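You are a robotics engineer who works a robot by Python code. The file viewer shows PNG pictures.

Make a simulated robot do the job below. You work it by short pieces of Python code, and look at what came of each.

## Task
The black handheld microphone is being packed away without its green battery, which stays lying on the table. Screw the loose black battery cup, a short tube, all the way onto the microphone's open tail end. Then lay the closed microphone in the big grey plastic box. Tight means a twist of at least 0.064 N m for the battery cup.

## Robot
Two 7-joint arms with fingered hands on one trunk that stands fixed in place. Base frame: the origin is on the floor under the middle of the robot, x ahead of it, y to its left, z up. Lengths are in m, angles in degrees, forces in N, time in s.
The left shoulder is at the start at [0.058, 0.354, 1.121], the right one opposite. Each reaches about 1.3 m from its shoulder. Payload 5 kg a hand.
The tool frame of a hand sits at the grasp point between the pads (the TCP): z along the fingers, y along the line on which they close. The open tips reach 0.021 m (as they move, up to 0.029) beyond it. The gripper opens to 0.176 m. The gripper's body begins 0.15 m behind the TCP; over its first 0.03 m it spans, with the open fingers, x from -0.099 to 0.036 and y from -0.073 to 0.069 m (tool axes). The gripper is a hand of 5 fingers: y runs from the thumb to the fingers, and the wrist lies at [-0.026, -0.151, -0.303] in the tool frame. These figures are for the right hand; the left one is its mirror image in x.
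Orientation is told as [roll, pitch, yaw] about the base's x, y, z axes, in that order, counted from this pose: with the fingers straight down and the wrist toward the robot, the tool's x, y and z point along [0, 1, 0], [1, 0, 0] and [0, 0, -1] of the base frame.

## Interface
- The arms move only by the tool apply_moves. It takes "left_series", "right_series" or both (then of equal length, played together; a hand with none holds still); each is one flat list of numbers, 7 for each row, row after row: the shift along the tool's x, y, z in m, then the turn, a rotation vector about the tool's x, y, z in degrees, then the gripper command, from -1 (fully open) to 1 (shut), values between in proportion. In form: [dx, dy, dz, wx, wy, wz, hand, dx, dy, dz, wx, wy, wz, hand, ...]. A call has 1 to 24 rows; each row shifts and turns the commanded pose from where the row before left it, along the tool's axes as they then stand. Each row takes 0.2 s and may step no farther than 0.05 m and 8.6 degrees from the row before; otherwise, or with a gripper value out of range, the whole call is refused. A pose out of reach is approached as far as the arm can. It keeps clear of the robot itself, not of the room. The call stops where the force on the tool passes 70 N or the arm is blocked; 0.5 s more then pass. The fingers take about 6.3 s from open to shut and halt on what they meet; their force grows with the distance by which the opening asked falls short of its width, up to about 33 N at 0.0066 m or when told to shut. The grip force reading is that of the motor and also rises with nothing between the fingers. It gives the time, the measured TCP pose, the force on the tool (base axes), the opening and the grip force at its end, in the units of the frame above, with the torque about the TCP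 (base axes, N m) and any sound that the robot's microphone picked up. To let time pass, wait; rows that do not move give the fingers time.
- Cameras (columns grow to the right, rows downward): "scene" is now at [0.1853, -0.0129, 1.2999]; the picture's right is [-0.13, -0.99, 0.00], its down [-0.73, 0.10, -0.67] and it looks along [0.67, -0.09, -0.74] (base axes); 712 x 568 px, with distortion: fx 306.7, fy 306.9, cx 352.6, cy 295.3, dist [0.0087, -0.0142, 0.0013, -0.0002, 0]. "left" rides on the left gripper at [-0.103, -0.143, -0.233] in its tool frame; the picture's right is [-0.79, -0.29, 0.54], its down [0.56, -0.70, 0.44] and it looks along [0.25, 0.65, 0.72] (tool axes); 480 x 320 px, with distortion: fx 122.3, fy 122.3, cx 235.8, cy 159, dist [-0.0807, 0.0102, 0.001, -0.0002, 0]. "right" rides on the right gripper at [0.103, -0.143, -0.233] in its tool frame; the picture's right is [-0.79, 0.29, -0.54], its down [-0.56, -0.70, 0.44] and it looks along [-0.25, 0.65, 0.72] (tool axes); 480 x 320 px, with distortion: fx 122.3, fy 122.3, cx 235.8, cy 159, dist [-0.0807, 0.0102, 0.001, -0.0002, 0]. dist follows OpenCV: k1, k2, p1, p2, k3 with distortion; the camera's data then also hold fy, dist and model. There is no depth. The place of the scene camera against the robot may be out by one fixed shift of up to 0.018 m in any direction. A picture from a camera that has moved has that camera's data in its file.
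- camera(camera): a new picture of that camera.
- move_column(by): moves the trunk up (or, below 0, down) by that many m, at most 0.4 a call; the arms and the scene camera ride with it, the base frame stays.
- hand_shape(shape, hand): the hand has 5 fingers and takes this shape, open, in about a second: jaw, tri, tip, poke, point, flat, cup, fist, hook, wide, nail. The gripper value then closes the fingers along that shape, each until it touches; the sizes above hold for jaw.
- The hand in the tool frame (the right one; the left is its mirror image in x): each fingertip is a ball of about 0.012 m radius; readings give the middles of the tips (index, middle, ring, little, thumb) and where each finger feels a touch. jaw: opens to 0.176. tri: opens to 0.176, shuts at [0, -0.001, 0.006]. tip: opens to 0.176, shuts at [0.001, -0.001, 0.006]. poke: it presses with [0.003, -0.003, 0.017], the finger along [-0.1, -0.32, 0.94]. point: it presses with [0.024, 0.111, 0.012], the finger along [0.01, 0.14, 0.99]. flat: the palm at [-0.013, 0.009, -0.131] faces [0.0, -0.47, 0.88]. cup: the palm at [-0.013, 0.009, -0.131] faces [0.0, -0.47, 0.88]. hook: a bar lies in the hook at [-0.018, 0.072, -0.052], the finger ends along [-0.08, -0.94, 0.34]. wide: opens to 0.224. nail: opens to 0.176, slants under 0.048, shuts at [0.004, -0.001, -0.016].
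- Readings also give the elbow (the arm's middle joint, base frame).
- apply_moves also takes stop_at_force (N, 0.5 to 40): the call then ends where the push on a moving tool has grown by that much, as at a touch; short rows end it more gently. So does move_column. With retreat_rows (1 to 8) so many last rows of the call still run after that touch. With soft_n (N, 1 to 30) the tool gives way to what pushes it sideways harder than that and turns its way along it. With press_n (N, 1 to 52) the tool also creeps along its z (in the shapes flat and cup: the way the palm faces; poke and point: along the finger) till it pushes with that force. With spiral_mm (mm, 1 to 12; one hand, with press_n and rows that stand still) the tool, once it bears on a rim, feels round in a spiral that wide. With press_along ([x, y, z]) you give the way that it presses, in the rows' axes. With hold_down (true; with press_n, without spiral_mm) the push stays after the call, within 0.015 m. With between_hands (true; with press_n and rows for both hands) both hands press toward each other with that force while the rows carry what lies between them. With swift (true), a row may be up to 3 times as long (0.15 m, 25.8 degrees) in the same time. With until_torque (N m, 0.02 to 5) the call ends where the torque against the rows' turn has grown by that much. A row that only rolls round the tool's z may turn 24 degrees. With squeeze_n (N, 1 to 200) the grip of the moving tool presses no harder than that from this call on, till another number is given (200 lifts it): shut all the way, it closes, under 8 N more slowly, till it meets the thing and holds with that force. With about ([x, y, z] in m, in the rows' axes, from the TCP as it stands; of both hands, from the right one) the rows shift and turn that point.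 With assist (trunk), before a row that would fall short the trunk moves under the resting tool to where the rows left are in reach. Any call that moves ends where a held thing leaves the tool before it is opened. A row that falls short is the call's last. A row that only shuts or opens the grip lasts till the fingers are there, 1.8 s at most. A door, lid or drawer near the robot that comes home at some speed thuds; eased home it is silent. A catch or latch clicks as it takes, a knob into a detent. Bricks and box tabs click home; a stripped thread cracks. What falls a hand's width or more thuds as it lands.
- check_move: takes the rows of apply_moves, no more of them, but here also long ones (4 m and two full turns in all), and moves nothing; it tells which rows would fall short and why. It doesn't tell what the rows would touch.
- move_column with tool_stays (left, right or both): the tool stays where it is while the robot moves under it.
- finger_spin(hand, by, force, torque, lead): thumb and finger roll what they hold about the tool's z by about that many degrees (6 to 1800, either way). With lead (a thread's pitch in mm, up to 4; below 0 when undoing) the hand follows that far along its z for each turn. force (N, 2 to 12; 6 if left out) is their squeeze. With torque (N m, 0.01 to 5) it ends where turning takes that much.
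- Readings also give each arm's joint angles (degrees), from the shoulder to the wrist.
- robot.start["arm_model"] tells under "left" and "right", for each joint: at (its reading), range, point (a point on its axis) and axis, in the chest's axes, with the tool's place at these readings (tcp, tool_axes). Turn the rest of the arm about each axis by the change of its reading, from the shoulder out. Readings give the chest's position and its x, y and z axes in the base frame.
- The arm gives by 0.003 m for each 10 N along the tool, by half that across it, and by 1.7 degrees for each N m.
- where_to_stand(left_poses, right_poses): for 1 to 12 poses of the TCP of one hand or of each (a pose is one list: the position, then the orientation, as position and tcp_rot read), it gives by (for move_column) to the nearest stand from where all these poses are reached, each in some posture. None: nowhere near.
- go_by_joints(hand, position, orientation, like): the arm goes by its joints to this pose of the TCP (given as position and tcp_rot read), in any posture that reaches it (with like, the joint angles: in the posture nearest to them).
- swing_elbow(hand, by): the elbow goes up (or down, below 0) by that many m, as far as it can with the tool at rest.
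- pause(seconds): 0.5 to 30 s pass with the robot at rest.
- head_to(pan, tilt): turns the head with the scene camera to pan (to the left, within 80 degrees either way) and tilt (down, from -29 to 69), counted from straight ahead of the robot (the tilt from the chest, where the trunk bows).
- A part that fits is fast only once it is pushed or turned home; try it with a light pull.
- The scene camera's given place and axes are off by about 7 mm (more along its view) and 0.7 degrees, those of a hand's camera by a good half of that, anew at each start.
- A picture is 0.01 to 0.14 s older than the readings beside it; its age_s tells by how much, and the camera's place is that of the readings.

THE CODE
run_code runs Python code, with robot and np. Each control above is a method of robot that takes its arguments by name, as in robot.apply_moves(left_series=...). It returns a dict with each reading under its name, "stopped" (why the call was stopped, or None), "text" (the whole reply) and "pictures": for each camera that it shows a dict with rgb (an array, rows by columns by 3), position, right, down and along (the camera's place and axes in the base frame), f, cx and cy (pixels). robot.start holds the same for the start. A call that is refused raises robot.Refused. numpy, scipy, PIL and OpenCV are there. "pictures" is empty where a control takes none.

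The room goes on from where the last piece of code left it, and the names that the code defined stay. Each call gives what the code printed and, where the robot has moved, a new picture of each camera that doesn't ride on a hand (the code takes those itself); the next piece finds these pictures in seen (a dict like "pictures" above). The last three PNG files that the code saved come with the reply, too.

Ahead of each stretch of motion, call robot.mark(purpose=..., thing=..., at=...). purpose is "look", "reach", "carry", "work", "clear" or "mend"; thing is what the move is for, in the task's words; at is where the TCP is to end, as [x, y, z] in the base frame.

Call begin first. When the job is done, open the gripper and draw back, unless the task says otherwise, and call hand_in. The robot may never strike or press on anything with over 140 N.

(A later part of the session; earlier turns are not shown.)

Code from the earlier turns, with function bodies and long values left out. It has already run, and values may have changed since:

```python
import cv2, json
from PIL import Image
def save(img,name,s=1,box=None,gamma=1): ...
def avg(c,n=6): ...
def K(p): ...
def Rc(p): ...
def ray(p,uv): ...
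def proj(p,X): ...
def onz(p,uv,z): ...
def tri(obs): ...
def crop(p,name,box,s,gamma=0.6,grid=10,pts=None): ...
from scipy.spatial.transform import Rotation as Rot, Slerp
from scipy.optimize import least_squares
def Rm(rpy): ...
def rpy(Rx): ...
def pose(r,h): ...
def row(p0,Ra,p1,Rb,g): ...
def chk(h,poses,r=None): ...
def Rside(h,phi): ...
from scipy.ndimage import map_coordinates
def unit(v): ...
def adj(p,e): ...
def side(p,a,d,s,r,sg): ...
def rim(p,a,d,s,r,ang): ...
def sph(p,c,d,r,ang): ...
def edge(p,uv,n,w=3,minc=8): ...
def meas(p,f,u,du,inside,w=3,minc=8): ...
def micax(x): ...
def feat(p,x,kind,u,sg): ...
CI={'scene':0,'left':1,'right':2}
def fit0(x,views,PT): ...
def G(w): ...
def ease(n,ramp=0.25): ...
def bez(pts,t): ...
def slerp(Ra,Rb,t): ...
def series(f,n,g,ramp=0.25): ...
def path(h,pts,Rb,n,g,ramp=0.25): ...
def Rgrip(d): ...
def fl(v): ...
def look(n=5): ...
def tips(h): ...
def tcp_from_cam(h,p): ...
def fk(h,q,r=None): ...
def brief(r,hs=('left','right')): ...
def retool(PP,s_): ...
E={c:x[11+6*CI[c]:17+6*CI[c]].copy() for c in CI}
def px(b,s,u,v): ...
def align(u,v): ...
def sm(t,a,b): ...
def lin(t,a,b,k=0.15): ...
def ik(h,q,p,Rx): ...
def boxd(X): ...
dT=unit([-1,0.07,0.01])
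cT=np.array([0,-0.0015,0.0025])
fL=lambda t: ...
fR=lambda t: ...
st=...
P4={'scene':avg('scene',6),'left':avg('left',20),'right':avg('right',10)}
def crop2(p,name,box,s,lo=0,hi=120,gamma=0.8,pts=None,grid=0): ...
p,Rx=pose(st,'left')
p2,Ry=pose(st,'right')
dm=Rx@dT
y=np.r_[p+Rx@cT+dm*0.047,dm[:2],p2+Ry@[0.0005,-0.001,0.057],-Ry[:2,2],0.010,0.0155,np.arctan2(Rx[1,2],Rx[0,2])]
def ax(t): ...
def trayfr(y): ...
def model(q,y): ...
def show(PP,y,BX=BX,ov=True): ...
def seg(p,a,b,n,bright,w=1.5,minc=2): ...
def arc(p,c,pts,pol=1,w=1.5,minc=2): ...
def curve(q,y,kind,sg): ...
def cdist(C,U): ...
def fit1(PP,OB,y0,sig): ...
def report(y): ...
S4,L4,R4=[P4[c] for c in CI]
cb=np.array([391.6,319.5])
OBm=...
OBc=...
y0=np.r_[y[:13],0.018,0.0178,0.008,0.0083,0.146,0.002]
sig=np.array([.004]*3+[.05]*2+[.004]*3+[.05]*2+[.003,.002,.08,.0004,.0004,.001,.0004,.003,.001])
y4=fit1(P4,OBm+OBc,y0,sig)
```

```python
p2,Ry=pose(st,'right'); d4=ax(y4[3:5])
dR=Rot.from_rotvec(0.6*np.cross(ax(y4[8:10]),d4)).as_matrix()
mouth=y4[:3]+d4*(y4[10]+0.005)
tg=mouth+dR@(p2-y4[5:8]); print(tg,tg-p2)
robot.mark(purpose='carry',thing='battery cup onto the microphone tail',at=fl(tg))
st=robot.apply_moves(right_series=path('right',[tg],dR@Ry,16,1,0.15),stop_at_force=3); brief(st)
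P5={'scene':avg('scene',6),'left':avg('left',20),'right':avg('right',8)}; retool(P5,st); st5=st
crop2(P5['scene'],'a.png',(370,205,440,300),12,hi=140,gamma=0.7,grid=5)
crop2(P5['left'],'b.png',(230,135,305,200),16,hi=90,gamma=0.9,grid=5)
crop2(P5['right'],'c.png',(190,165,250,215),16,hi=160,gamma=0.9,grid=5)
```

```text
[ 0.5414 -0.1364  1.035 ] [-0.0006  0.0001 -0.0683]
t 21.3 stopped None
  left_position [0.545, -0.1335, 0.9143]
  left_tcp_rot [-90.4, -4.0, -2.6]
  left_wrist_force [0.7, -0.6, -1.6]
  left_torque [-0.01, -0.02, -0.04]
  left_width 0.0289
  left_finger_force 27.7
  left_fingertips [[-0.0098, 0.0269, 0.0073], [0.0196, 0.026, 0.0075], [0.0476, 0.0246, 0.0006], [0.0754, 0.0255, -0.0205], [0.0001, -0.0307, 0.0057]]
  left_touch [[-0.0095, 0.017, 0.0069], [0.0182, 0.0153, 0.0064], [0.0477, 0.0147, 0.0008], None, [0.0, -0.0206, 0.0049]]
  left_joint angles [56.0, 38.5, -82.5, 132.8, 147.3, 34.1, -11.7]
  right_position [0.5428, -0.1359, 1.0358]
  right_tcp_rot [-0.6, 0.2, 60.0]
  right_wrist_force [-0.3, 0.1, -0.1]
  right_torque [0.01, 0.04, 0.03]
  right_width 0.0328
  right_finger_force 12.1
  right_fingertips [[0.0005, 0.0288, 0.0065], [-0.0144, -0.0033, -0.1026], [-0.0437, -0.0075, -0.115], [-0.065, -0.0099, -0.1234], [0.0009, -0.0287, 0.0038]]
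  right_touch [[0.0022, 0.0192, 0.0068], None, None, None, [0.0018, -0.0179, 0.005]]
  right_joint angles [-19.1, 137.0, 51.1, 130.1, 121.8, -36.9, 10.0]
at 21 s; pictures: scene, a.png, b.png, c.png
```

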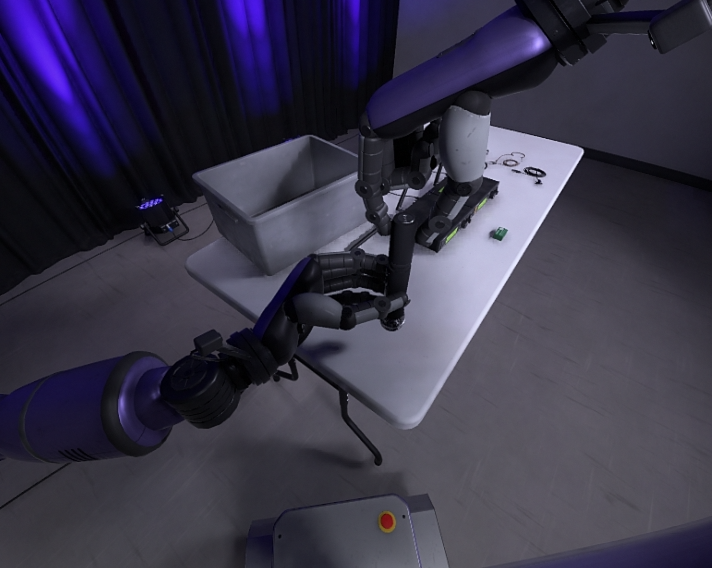

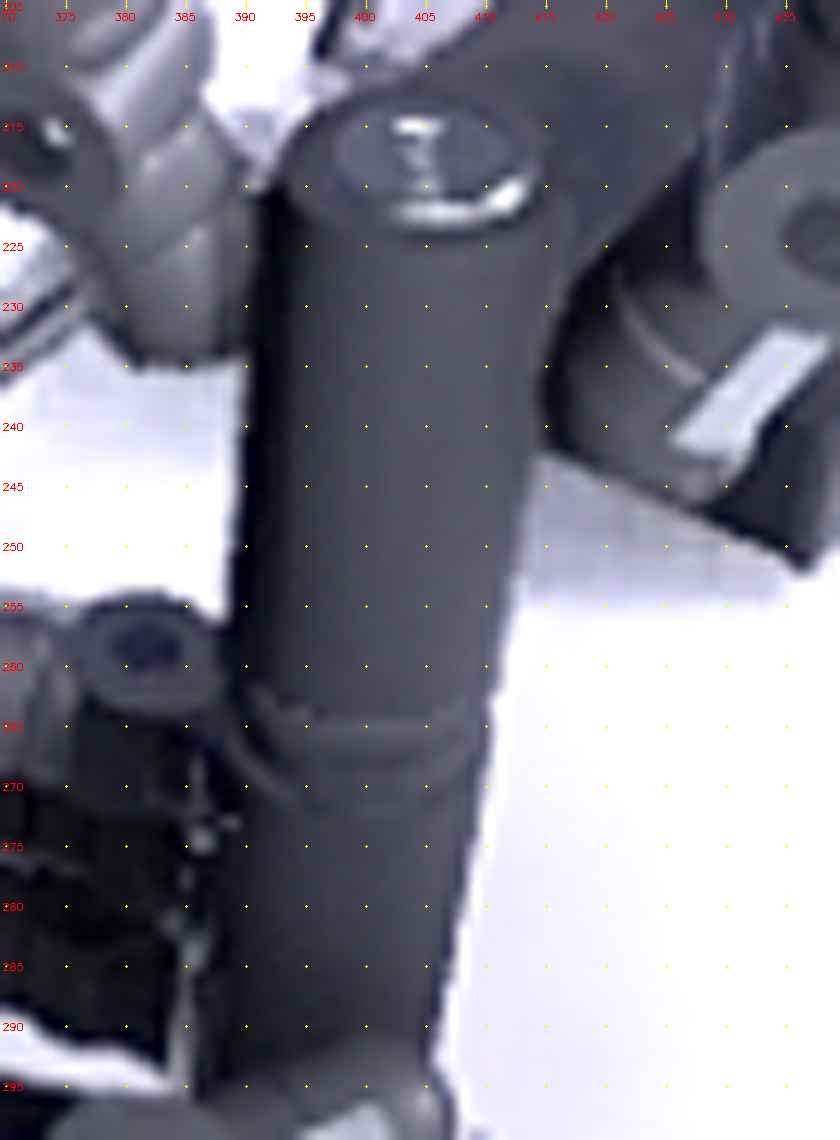

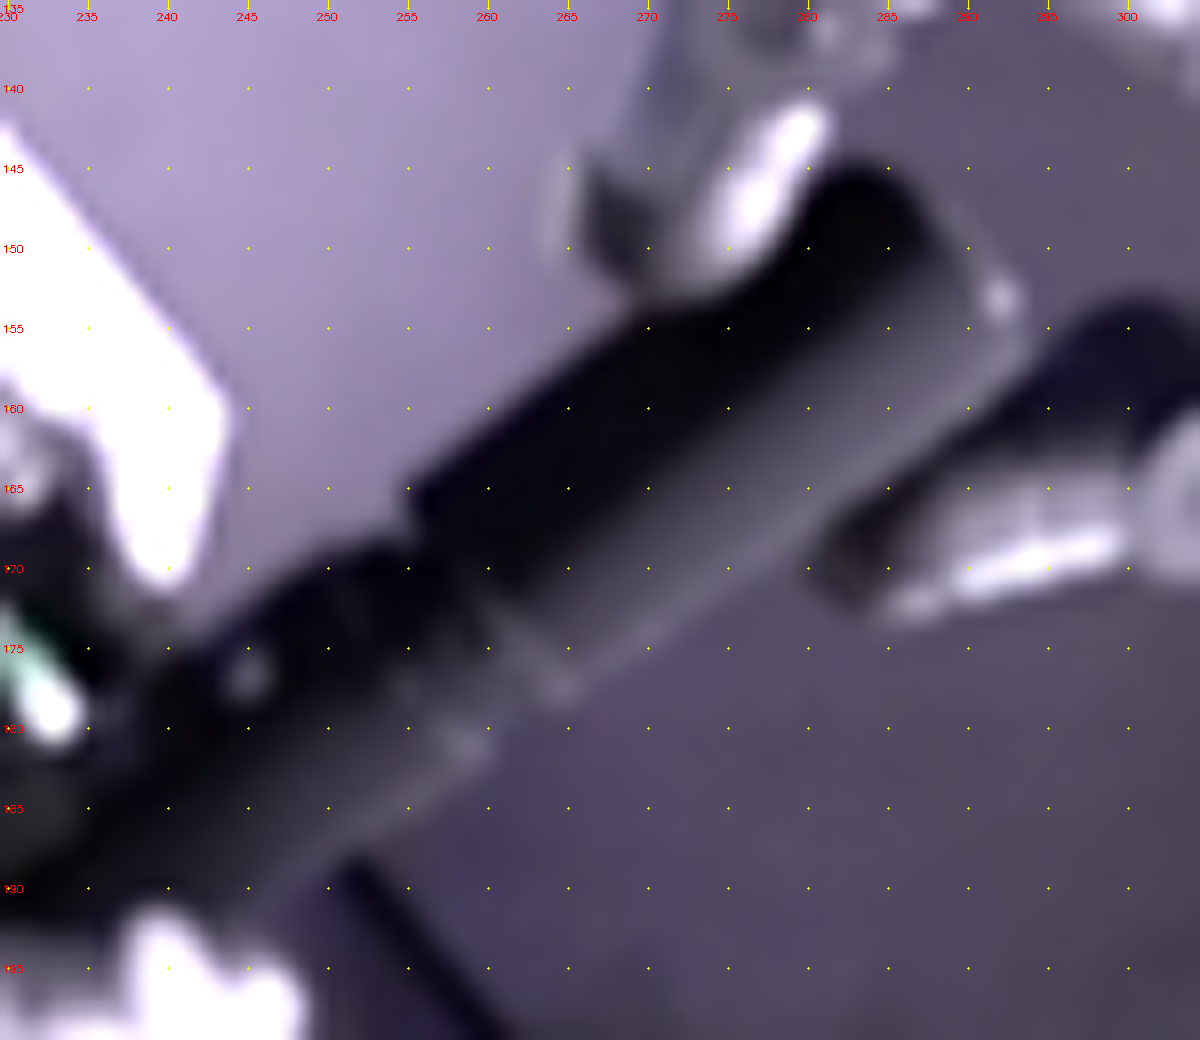

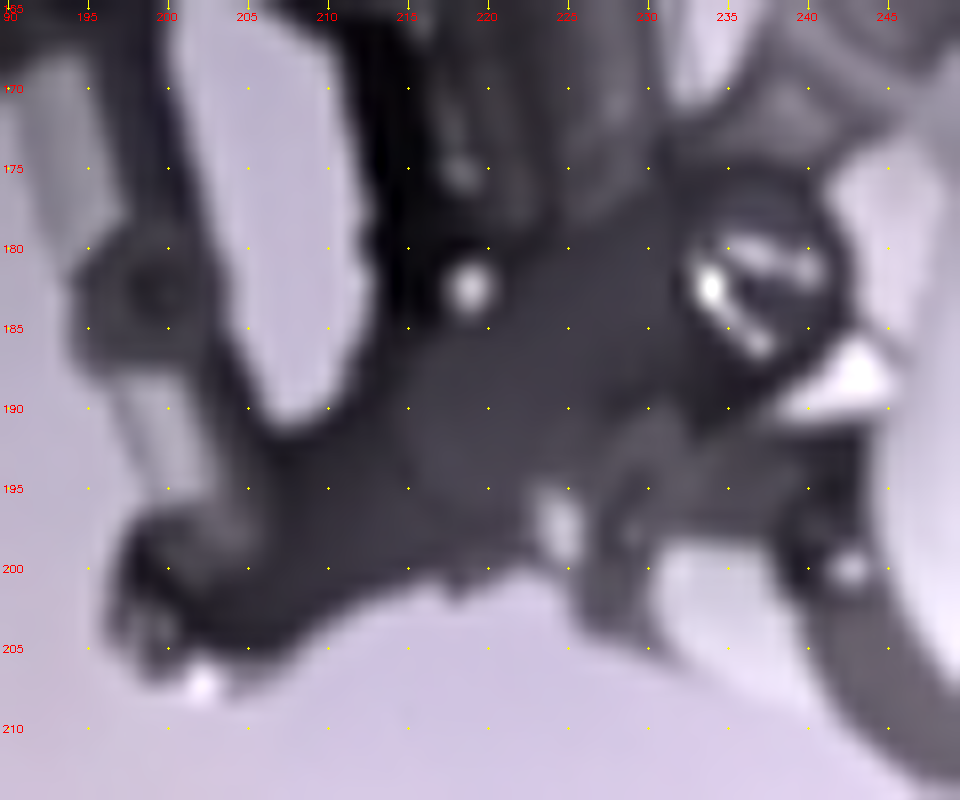

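```python
S5,L5=P5['scene'],P5['left']
print((seg(S5,(410.2,269),(406.3,290),10,(1,0))-OBm[0][2]).mean(0),(seg(L5,(245,172),(248.5,169.2),3,(0,-1))-OBm[10][2]).mean(0))
OBc5=[('scene','cs',seg(S5,(390,236.5),(388.4,254),10,(-1,0)),.3),
('scene','cs',seg(S5,(413.7,244),(411.3,260),10,(1,0)),.3),
('scene','cr',arc(S5,(400,255),[(396,266.7),(398,267.2),(400,267.4),(402,267.3),(404,266.8)],-1,1,1),.4),
('left','cs',seg(L5,(257,163.3),(267.5,155),8,(0,-1)),.25),
('left','cs',seg(L5,(267,177),(277,170),6,(0,-1),minc=0.7),.4),
('left','cs',seg(L5,(282,166.3),(291,160),6,(0,-1)),.4),
('left','cr',seg(L5,(258.5,171.5),(261.5,176),3,(1,0)),.4)]
y5=y0.copy(); y5[5:8]=mouth; y5[13:15]=0.0184,0.0188
y5=fit1(P4,OBm+OBc5,y5,sig); report(y5)
```

```text
[-0.1388 -0.0258] [0.0861 0.1076]
('scene', 'ms', 1) 10 0.03 0.11
('scene', 'ms', -1) 3 -0.94 0.44
('scene', 'nk', 1) 7 -0.0 0.11
('scene', 'nk', 1) 3 -0.04 0.1
('scene', 'mb', 1) 9 0.22 0.57
('scene', 'tf', 1) 7 -0.07 0.16
('scene', 'tb', -1) 7 0.01 0.2
('left', 'tf', 1) 8 0.04 0.07
('left', 'tf', -1) 8 0.02 0.1
('left', 'te', 1) 3 0.04 0.02
('left', 'ms', -1) 3 -0.02 0.03
('left', 'ms', 1) 3 -0.54 0.12
('left', 'ms', 1) 2 -0.91 0.26
('left', 'sh', 1) 4 0.01 0.11
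('right', 'ms', -1) 3 0.09 0.06
('right', 'ms', 1) 3 -0.02 0.21
('scene', 'cs', -1) 10 -0.1 0.08
('scene', 'cs', 1) 10 0.1 0.14
('scene', 'cr', 1) 5 -0.05 0.23
('left', 'cs', -1) 8 0.11 0.07
('left', 'cs', 1) 6 -0.28 0.11
('left', 'cs', 1) 6 -0.05 0.07
('left', 'cr', 1) 2 0.25 0.33
shift [ 0.9652 -0.399  -0.0797 -0.155  -0.378  -0.752 ]
sd [0.0012 0.0014 0.0012 0.0061 0.0053 0.0013 0.0015 0.0011 0.0142 0.0131 0.001  0.0003 0.0456 0.0002 0.0001 0.0006 0.0002 0.0007 0.0006]
[ 0.5427 -0.1369  0.9617 -0.0133  0.0035  0.5409 -0.1349  0.976   0.0012  0.0135  0.0092  0.0162 -1.5877  0.0185  0.0186  0.0085  0.0083  0.1458
  0.0018]
tilt mic [-0.7644  0.2013] cup [0.0672 0.7751] gap to shoulder 0.014290622237142909 offset [-0.0016  0.002  -0.    ]
at 21 s; pictures: none, as the robot has not moved
```

```python
p2,Ry=pose(st,'right')
steps=[[0.0005,-0.0008,-0.0008],[0.0004,-0.0006,-0.001]]+[[0,0,-0.001]]*12
rs=[]
for s_ in steps: rs+=fl(Ry.T@np.array(s_))+[0,0,0,1]
robot.mark(purpose='work',thing='battery cup: seat it on the thread',at=fl(p2+[0.001,-0.0014,-0.008]))
st=robot.apply_moves(right_series=rs,stop_at_force=2.5); print(st['text'])
def look2():
    PP={'scene':avg('scene',5),'left':avg('left',16),'right':avg('right',6)}; retool(PP,st)
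    crop2(PP['scene'],'a.png',(370,205,440,300),12,hi=140,gamma=0.7,grid=5)
    crop2(PP['left'],'b.png',(230,135,305,200),16,hi=90,gamma=0.9,grid=5)
    crop2(PP['right'],'c.png',(190,165,250,215),16,hi=160,gamma=0.9,grid=5)
    return PP
P6=look2(); st6=st
```

```text
t: 24.4
left_position: [0.5457, -0.133, 0.9134]
left_tcp_rot: [-90.4, -3.9, -2.5]
left_wrist_force: [0.2, -0.8, -4.7]
left_torque: [0.02, 0.05, 0.04]
left_width: 0.0289
left_finger_force: 28.1
left_shape: jaw
left_fingertips: [[-0.0098, 0.0269, 0.0073], [0.0196, 0.026, 0.0075], [0.0483, 0.0243, -0.0002], [0.0754, 0.0255, -0.0205], [0.0001, -0.0307, 0.0057]]
left_touch: [[-0.0102, 0.0171, 0.007], [0.0192, 0.0151, 0.0067], [0.0479, 0.0153, -0.0002], -, [0.0002, -0.0194, 0.005]]
left_joint angles: [56.1, 38.5, -82.5, 132.8, 147.5, 34.1, -11.7]
left_elbow: [0.3643, 0.637, 0.8479]
right_position: [0.5418, -0.1365, 1.027]
right_tcp_rot: [-0.6, 0.1, 59.8]
right_wrist_force: [-0.5, 0.1, 2.3]
right_torque: [0.06, -0.07, -0.03]
right_width: 0.0324
right_finger_force: 11.7
right_shape: tip
right_fingertips: [[0.0005, 0.0288, 0.0065], [-0.0144, -0.0033, -0.1026], [-0.0437, -0.0075, -0.115], [-0.065, -0.0099, -0.1234], [-0.0001, -0.0293, 0.0055]]
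right_touch: [[0.0022, 0.0194, 0.007], -, -, -, [0.0003, -0.0178, 0.0053]]
right_joint angles: [-19.4, 136.9, 50.3, 130.6, 120.6, -35.9, 10.4]
right_elbow: [0.257, -0.6741, 1.4511]
right joints allow a turn about the tool's z of: [60.0, -80.0]
trunk travel left (down, up): [-0.283, 0.518]
chest position: [0.0535, 0.0006, 1.1254]
chest axes: [[0.9867, 0.0, -0.1623], [0.0, 1.0, 0.0001], [0.1623, -0.0001, 0.9867]]
head pan, tilt: [-7.5, 46.9]
stopped in row 13 (right hand): the force on the tool changed by as much as was asked; the commanded pose now lies on the row's line, as far along as the tool got
at 24 s; pictures: scene, a.png, b.png, c.png
```

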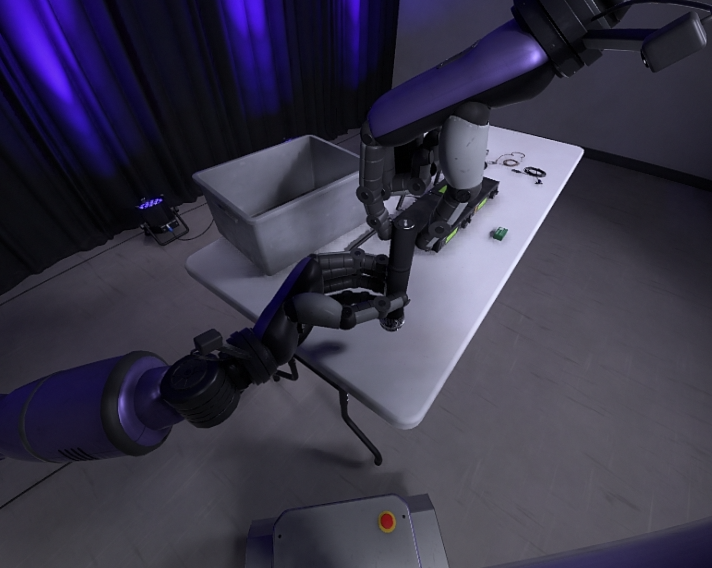

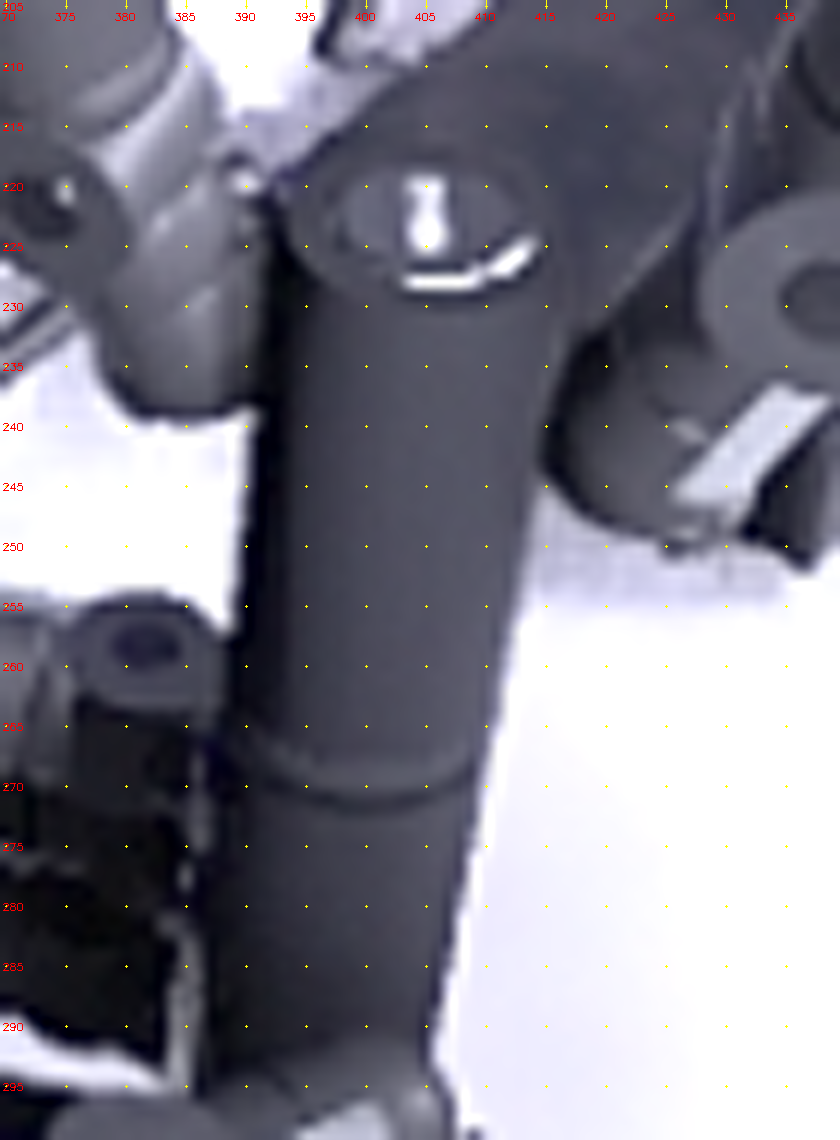

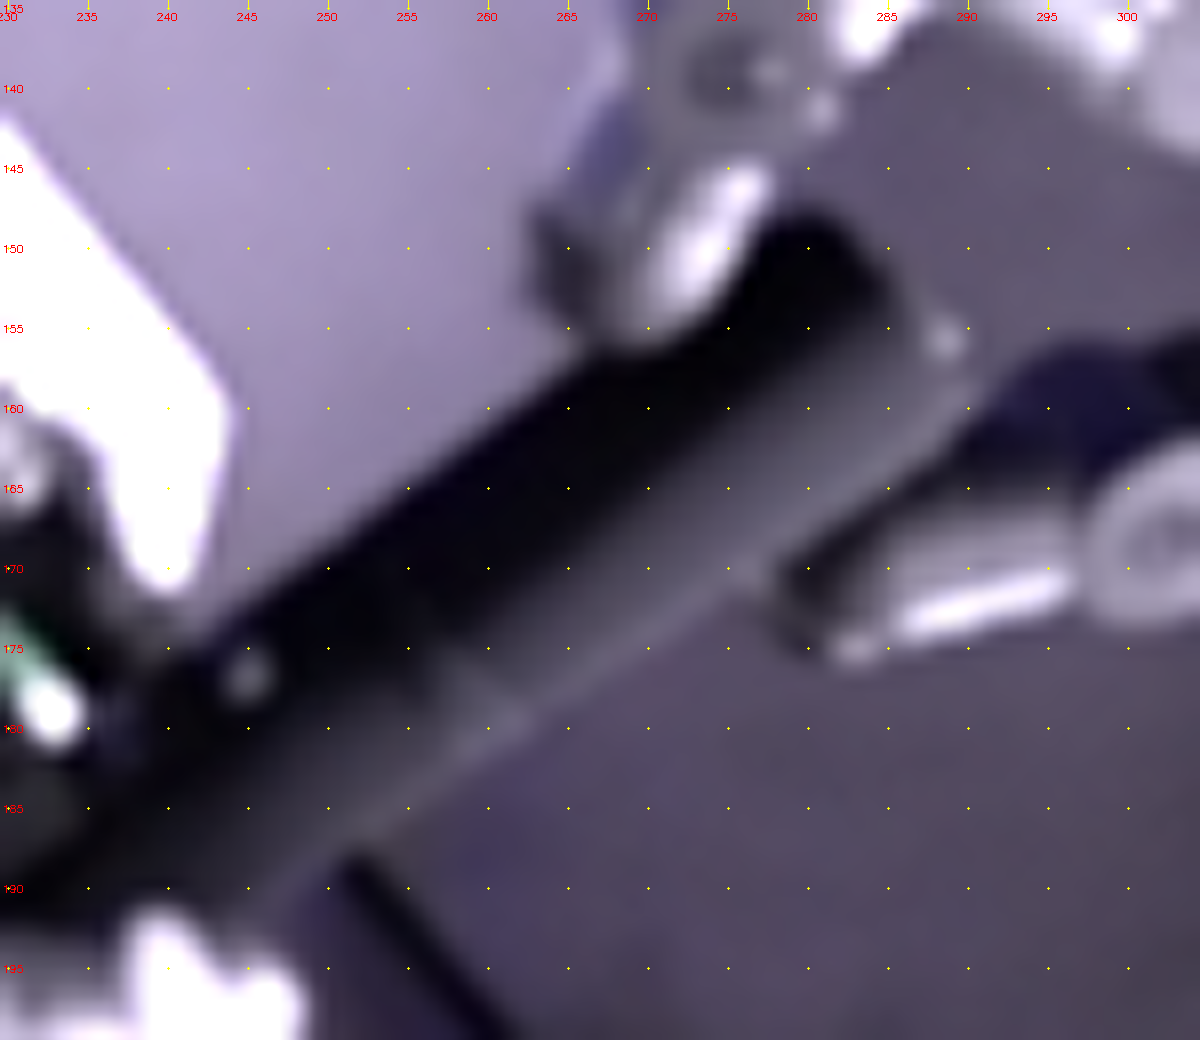

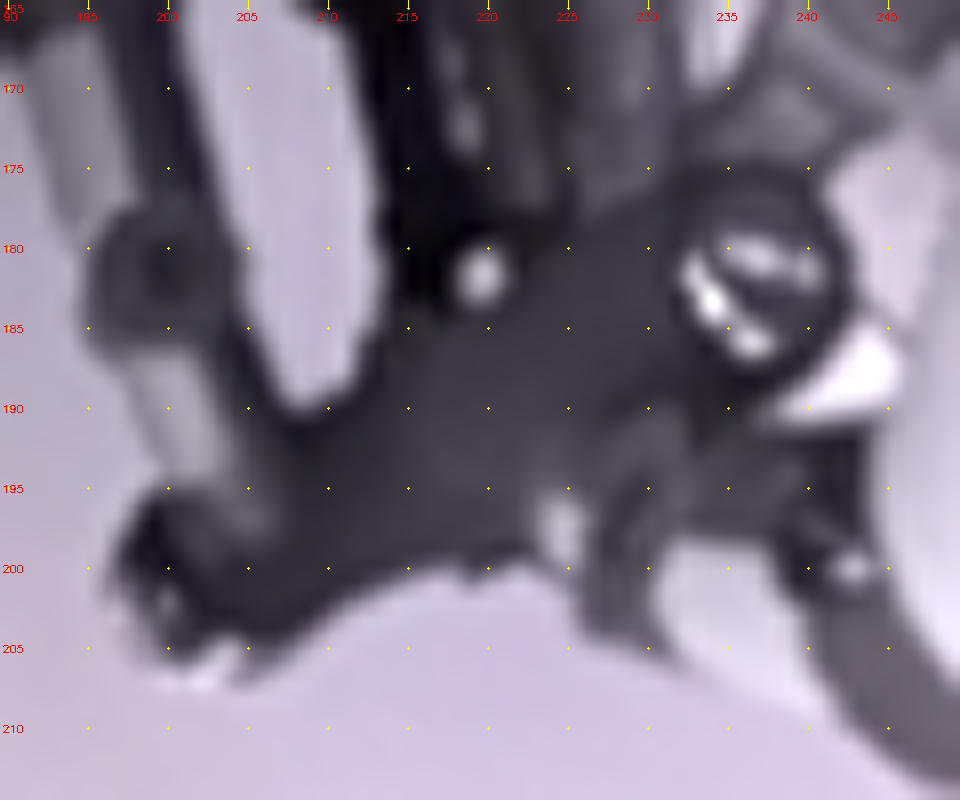

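```python
p2,Ry=pose(st,'right')
robot.mark(purpose='work',thing='battery cup: screw it on',at=fl(p2-[0,0,0.004]))
st=robot.finger_spin(hand='right',by=360,force=6,torque=0.1,lead=2); print(st['text'])
P7=look2(); st7=st
```

```text
t: 43.0
left_position: [0.5457, -0.1329, 0.913]
left_tcp_rot: [-90.4, -3.7, -2.6]
left_wrist_force: [0.0, -0.3, -3.0]
left_torque: [0.01, -0.02, 0.0]
left_width: 0.0293
left_finger_force: 28.1
left_shape: jaw
left_fingertips: [[-0.0111, 0.0261, 0.0072], [0.0196, 0.026, 0.0075], [0.0483, 0.0253, -0.0003], [0.0754, 0.0255, -0.0205], [0.0001, -0.0307, 0.0057]]
left_touch: [[-0.0107, 0.0171, 0.0065], [0.0195, 0.0159, 0.0076], [0.0485, 0.0144, 0.0], -, [0.0002, -0.0192, 0.0051]]
left_joint angles: [56.1, 38.5, -82.5, 132.8, 147.6, 34.1, -11.6]
left_elbow: [0.3643, 0.637, 0.8479]
right_position: [0.5435, -0.139, 1.0232]
right_tcp_rot: [-0.8, 0.1, 59.9]
right_wrist_force: [-0.8, 0.4, -0.3]
right_torque: [-0.01, -0.03, 0.0]
right_width: 0.0409
right_finger_force: 0.2
right_shape: tip
right_fingertips: [[0.0095, 0.0323, 0.0074], [-0.0145, -0.0058, -0.0882], [-0.0435, -0.0112, -0.1026], [-0.0635, -0.0119, -0.1135], [-0.0088, -0.0321, 0.0047]]
right_joint angles: [-19.5, 136.9, 50.1, 130.7, 120.4, -35.8, 10.4]
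right_elbow: [0.2589, -0.6725, 1.449]
trunk travel left (down, up): [-0.283, 0.518]
chest position: [0.0536, 0.0006, 1.1254]
chest axes: [[0.9867, 0.0, -0.1624], [0.0, 1.0, 0.0], [0.1624, 0.0, 0.9867]]
head pan, tilt: [-7.5, 46.9]
fingers rolled: 354.0
strokes: 9
stopped: the twist at the wrist rose to the torque asked for
at 43 s; pictures: scene, a.png, b.png, c.png
```

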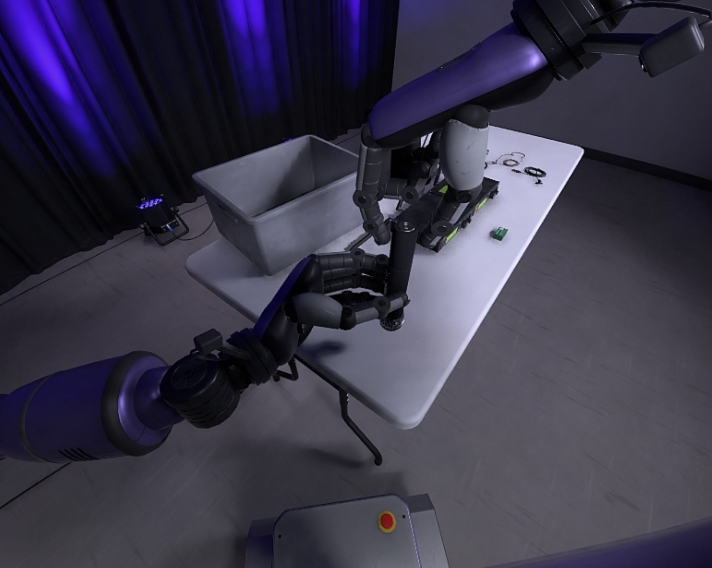

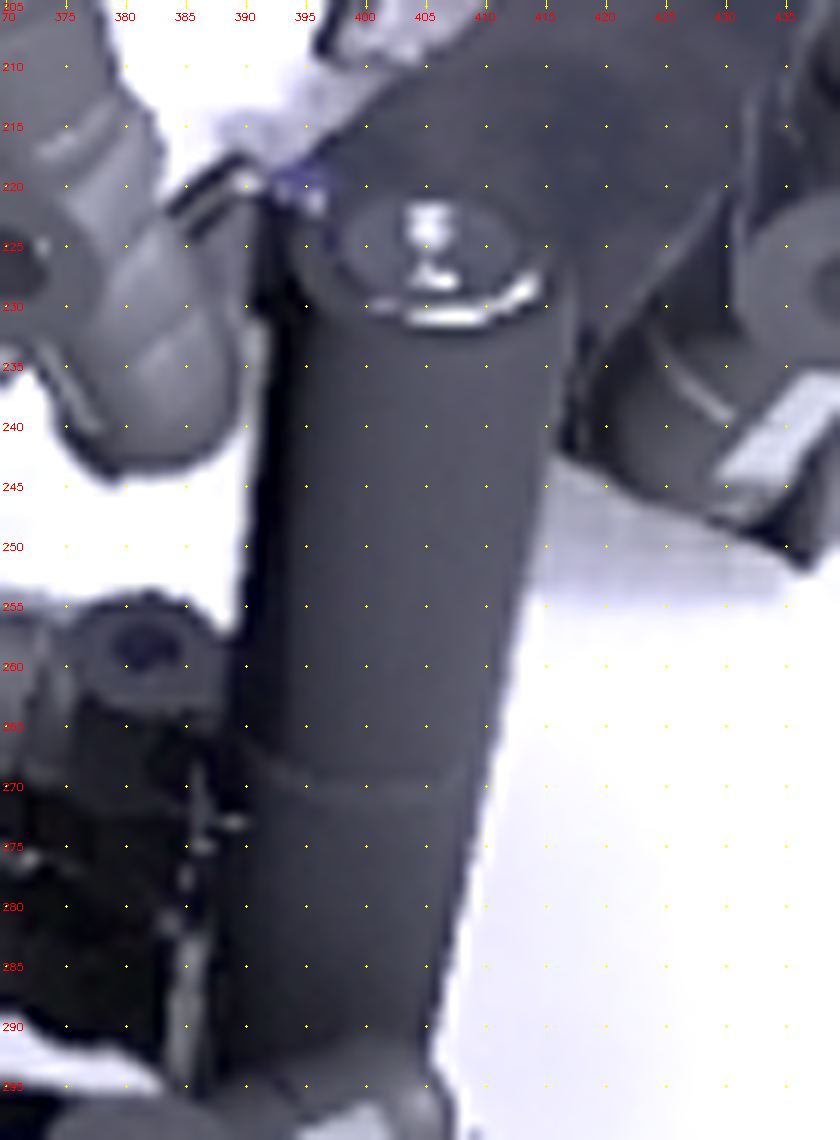

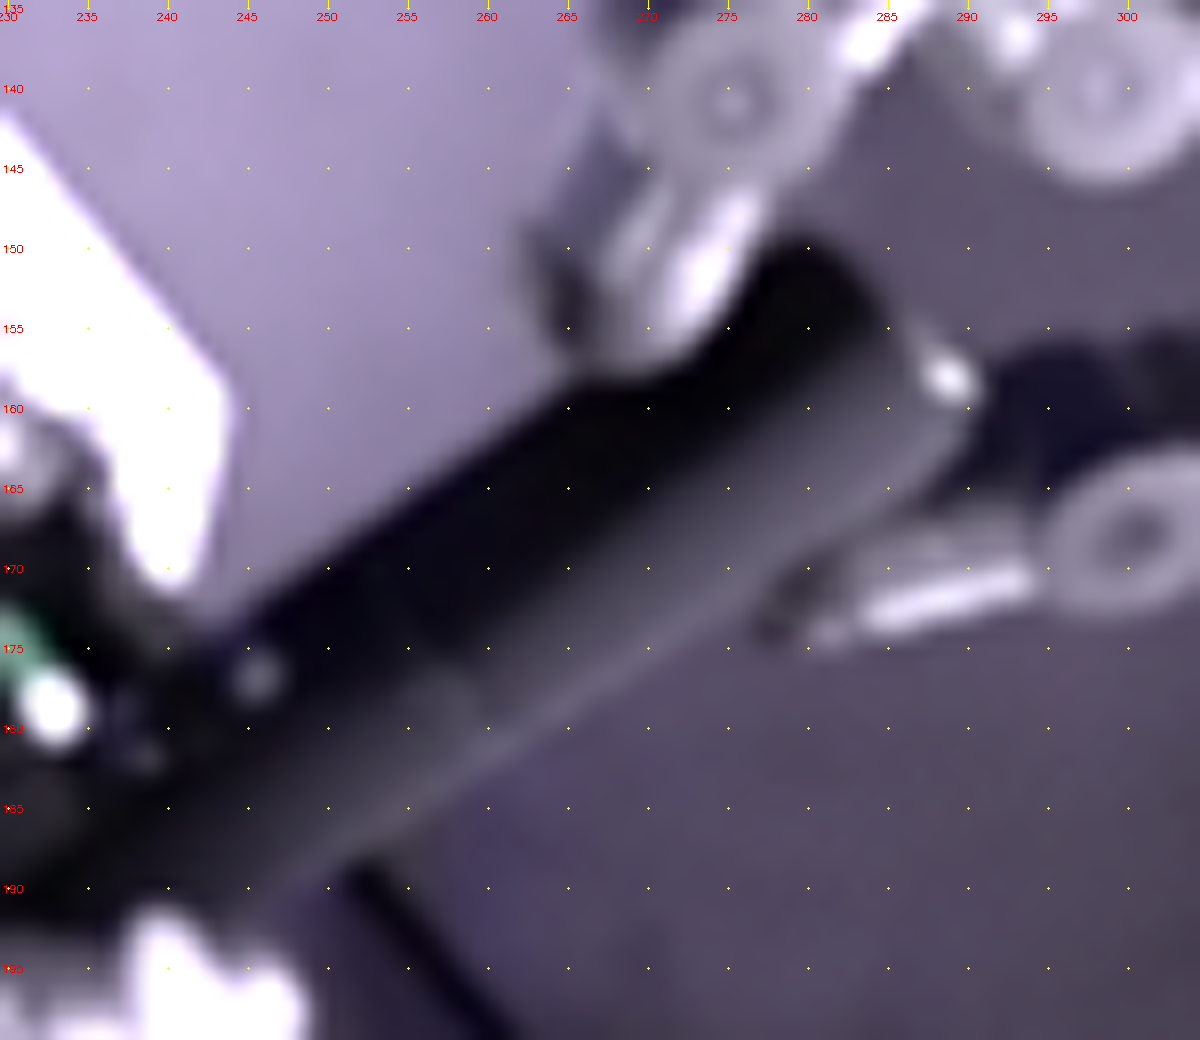

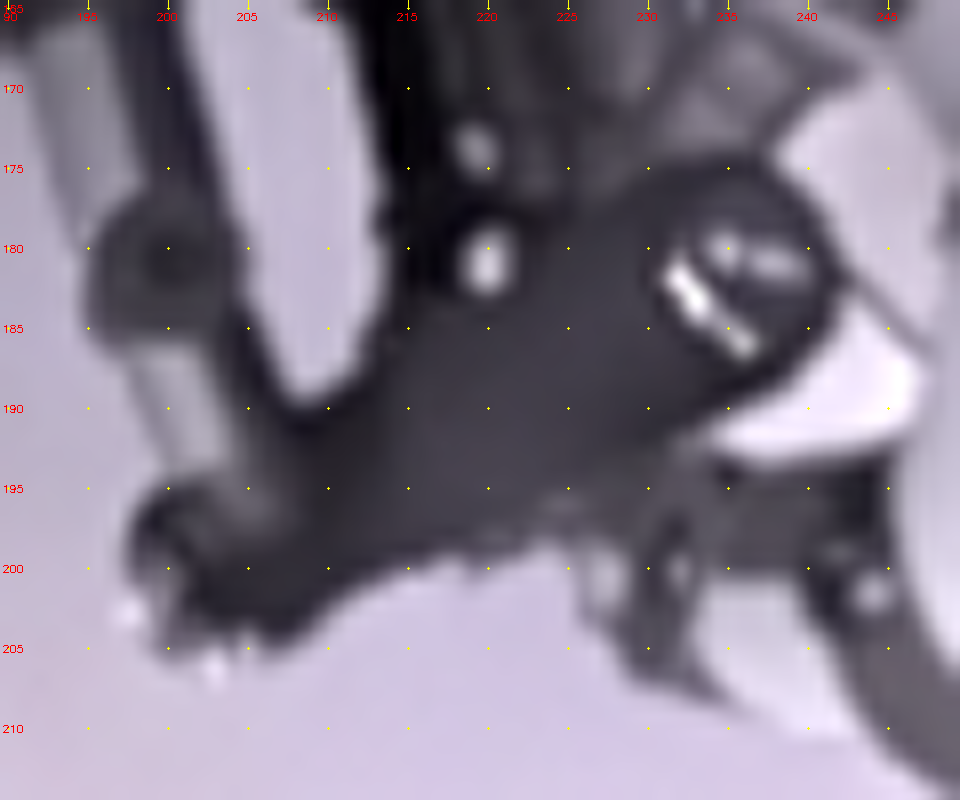

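```python
def unwrap(p,c,y,shift,angs,ss,r=0.0185):
    q=adj(p,E[c]); d=ax(y[3:5]); X=np.array([[rim(q,y[:3],d,s,r,t) for t in angs] for s in ss])
    uv=proj(q,X.reshape(-1,3))+shift; return uv
ss=np.arange(0.09,-0.03,-0.00015); angs=np.degrees(np.arcsin(np.linspace(-1,1,60)))
for c,n,sh,hi in [('left','a.png',(0,-0.2),75),('scene','b.png',(0.9,-0.3),80)]:
    uv=unwrap(P4[c],c,y4,np.array(sh),angs,ss); tiles=[]
    for PP in (P4,P5,P6,P7):
        I=map_coordinates(PP[c]['rgb'].mean(2),[uv[:,1],uv[:,0]],order=3).reshape(len(ss),-1)
        tiles+= [cv2.resize(np.clip(I/hi,0,1)*255,None,fx=4,fy=1),np.full((len(ss),12),255.)]
    A=cv2.cvtColor(np.hstack(tiles).astype(np.uint8),cv2.COLOR_GRAY2RGB)
    for s in range(-25,90,5):
        yy_=int((0.09-s/1000)/0.00015); cv2.putText(A,str(s),(2,yy_+4),0,0.4,(255,0,0),1)
        for k in range(4): cv2.line(A,(240+252*k,yy_),(252+252*k,yy_),(255,0,0),1)
    Image.fromarray(A).save(n)
for nm,PP in(('P6',P6),('P7',P7)):
    for lab,c,a_,b_,br in [('cupR','scene',(414,247),(411,266),(1,0)),('micR','scene',(409.4,274),(406.3,290),(1,0)),('cupU','left',(253,166.3),(263.5,159),(0,-1)),('micU','left',(245.3,172),(249.5,169),(0,-1))]:
        U=seg(PP[c],a_,b_,14,br); v=np.linalg.svd(U-U.mean(0))[2][0]; print(nm,lab,U.mean(0),np.degrees(np.arctan(v[1]/v[0])).round(1))
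U=OBm[7][2]; v=np.linalg.svd(U-U.mean(0))[2][0]; print('tray',np.degrees(np.arctan(v[1]/v[0])))
q=adj(P4['left'],E['left']); C=proj(q,[side(q,y4[:3],ax(y4[3:5]),s,0.0186,-1) for s in(0.005,0.035)]); v=C[1]-C[0]; print('expected',np.degrees(np.arctan(v[1]/v[0])),C.mean(0))
```

```text
P6 cupR [412.423  256.4878] -79.9
P6 micR [407.6025 281.952 ] -79.4
P6 cupU [258.1341 162.4833] -36.5
P6 micU [247.3246 170.3945] -35.2
P7 cupR [412.8416 256.5539] -79.5
P7 micR [407.6947 281.9699] -78.3
P7 cupU [258.4854 162.9886] -34.9
P7 micU [247.5072 170.6501] -33.6
tray -35.812484013963115
expected -35.90648262192844 [256.3161 163.9793]
at 43 s; pictures: a.png, b.png
```

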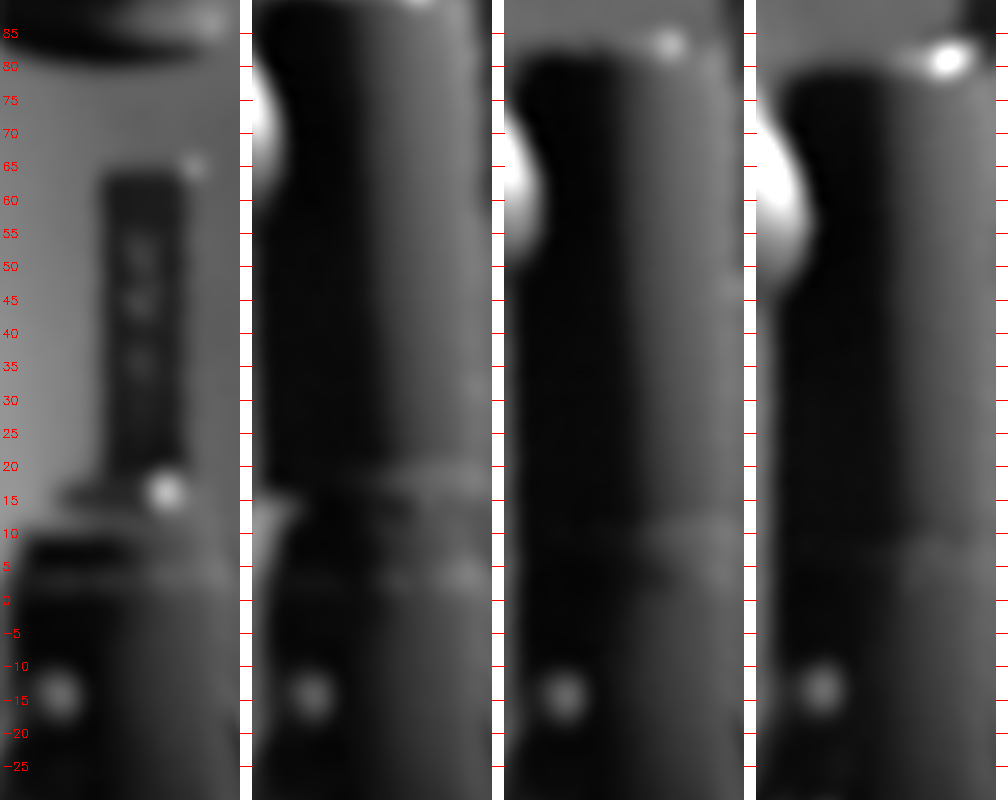

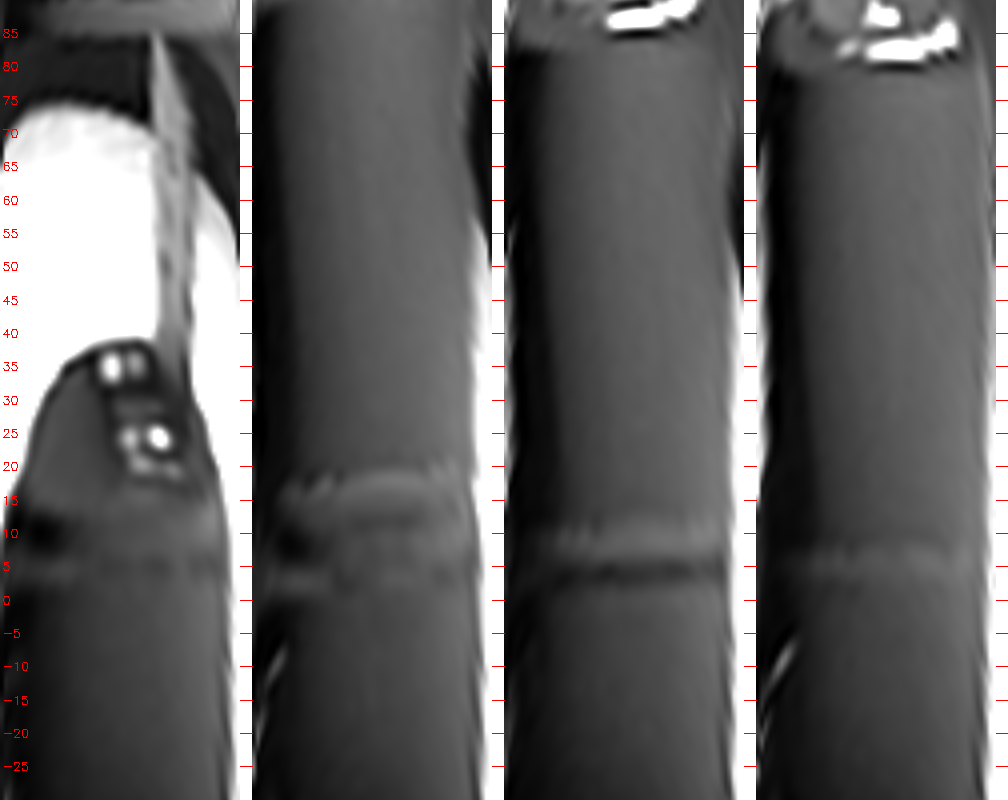

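```python
robot.mark(purpose='work',thing='battery cup: snug it tight',at=fl(st['right_position']))
st=robot.finger_spin(hand='right',by=60,force=7,torque=0.12,lead=2); print(st['text'])
P8=look2(); st8=st
```

```text
t: 48.0
left_position: [0.5457, -0.133, 0.9133]
left_tcp_rot: [-90.4, -3.7, -2.6]
left_wrist_force: [0.3, 0.6, -2.9]
left_mean force: [-0.1, 0.64, -2.0]
left_torque: [0.02, 0.01, 0.02]
left_width: 0.0286
left_finger_force: 27.6
left_shape: jaw
left_fingertips: [[-0.0101, 0.0265, 0.0067], [0.0194, 0.0251, 0.0055], [0.048, 0.0237, 0.0004], [0.0754, 0.0255, -0.0205], [-0.001, -0.0308, 0.0052]]
left_touch: [[-0.0105, 0.0159, 0.007], [0.0197, 0.0156, 0.007], [0.048, 0.0143, -0.0007], -, [0.0005, -0.0208, 0.004]]
left_joint angles: [56.1, 38.5, -82.5, 132.8, 147.6, 34.1, -11.6]
left_elbow: [0.3643, 0.637, 0.8479]
right_position: [0.5436, -0.139, 1.0232]
right_tcp_rot: [-0.8, 0.1, 59.9]
right_wrist_force: [0.4, -0.2, 0.1]
right_mean force: [0.11, -0.5, 0.16]
right_torque: [-0.03, -0.01, 0.03]
right_width: 0.045
right_finger_force: 0.1
right_shape: tip
right_fingertips: [[0.0008, 0.0346, 0.0074], [-0.0137, -0.006, -0.0889], [-0.0427, -0.011, -0.1028], [-0.0635, -0.0119, -0.1135], [0.0001, -0.0333, 0.0049]]
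right_joint angles: [-19.5, 136.9, 50.1, 130.7, 120.4, -35.8, 10.4]
right_elbow: [0.2579, -0.6762, 1.4491]
trunk travel left (down, up): [-0.283, 0.518]
chest position: [0.0536, 0.0006, 1.1254]
chest axes: [[0.9867, 0.0, -0.1624], [0.0, 1.0, 0.0], [0.1624, 0.0, 0.9867]]
head pan, tilt: [-7.5, 46.9]
fingers rolled: 40.0
strokes: 1
stopped: the twist at the wrist rose to the torque asked for
at 48 s; pictures: scene, a.png, b.png, c.png
```

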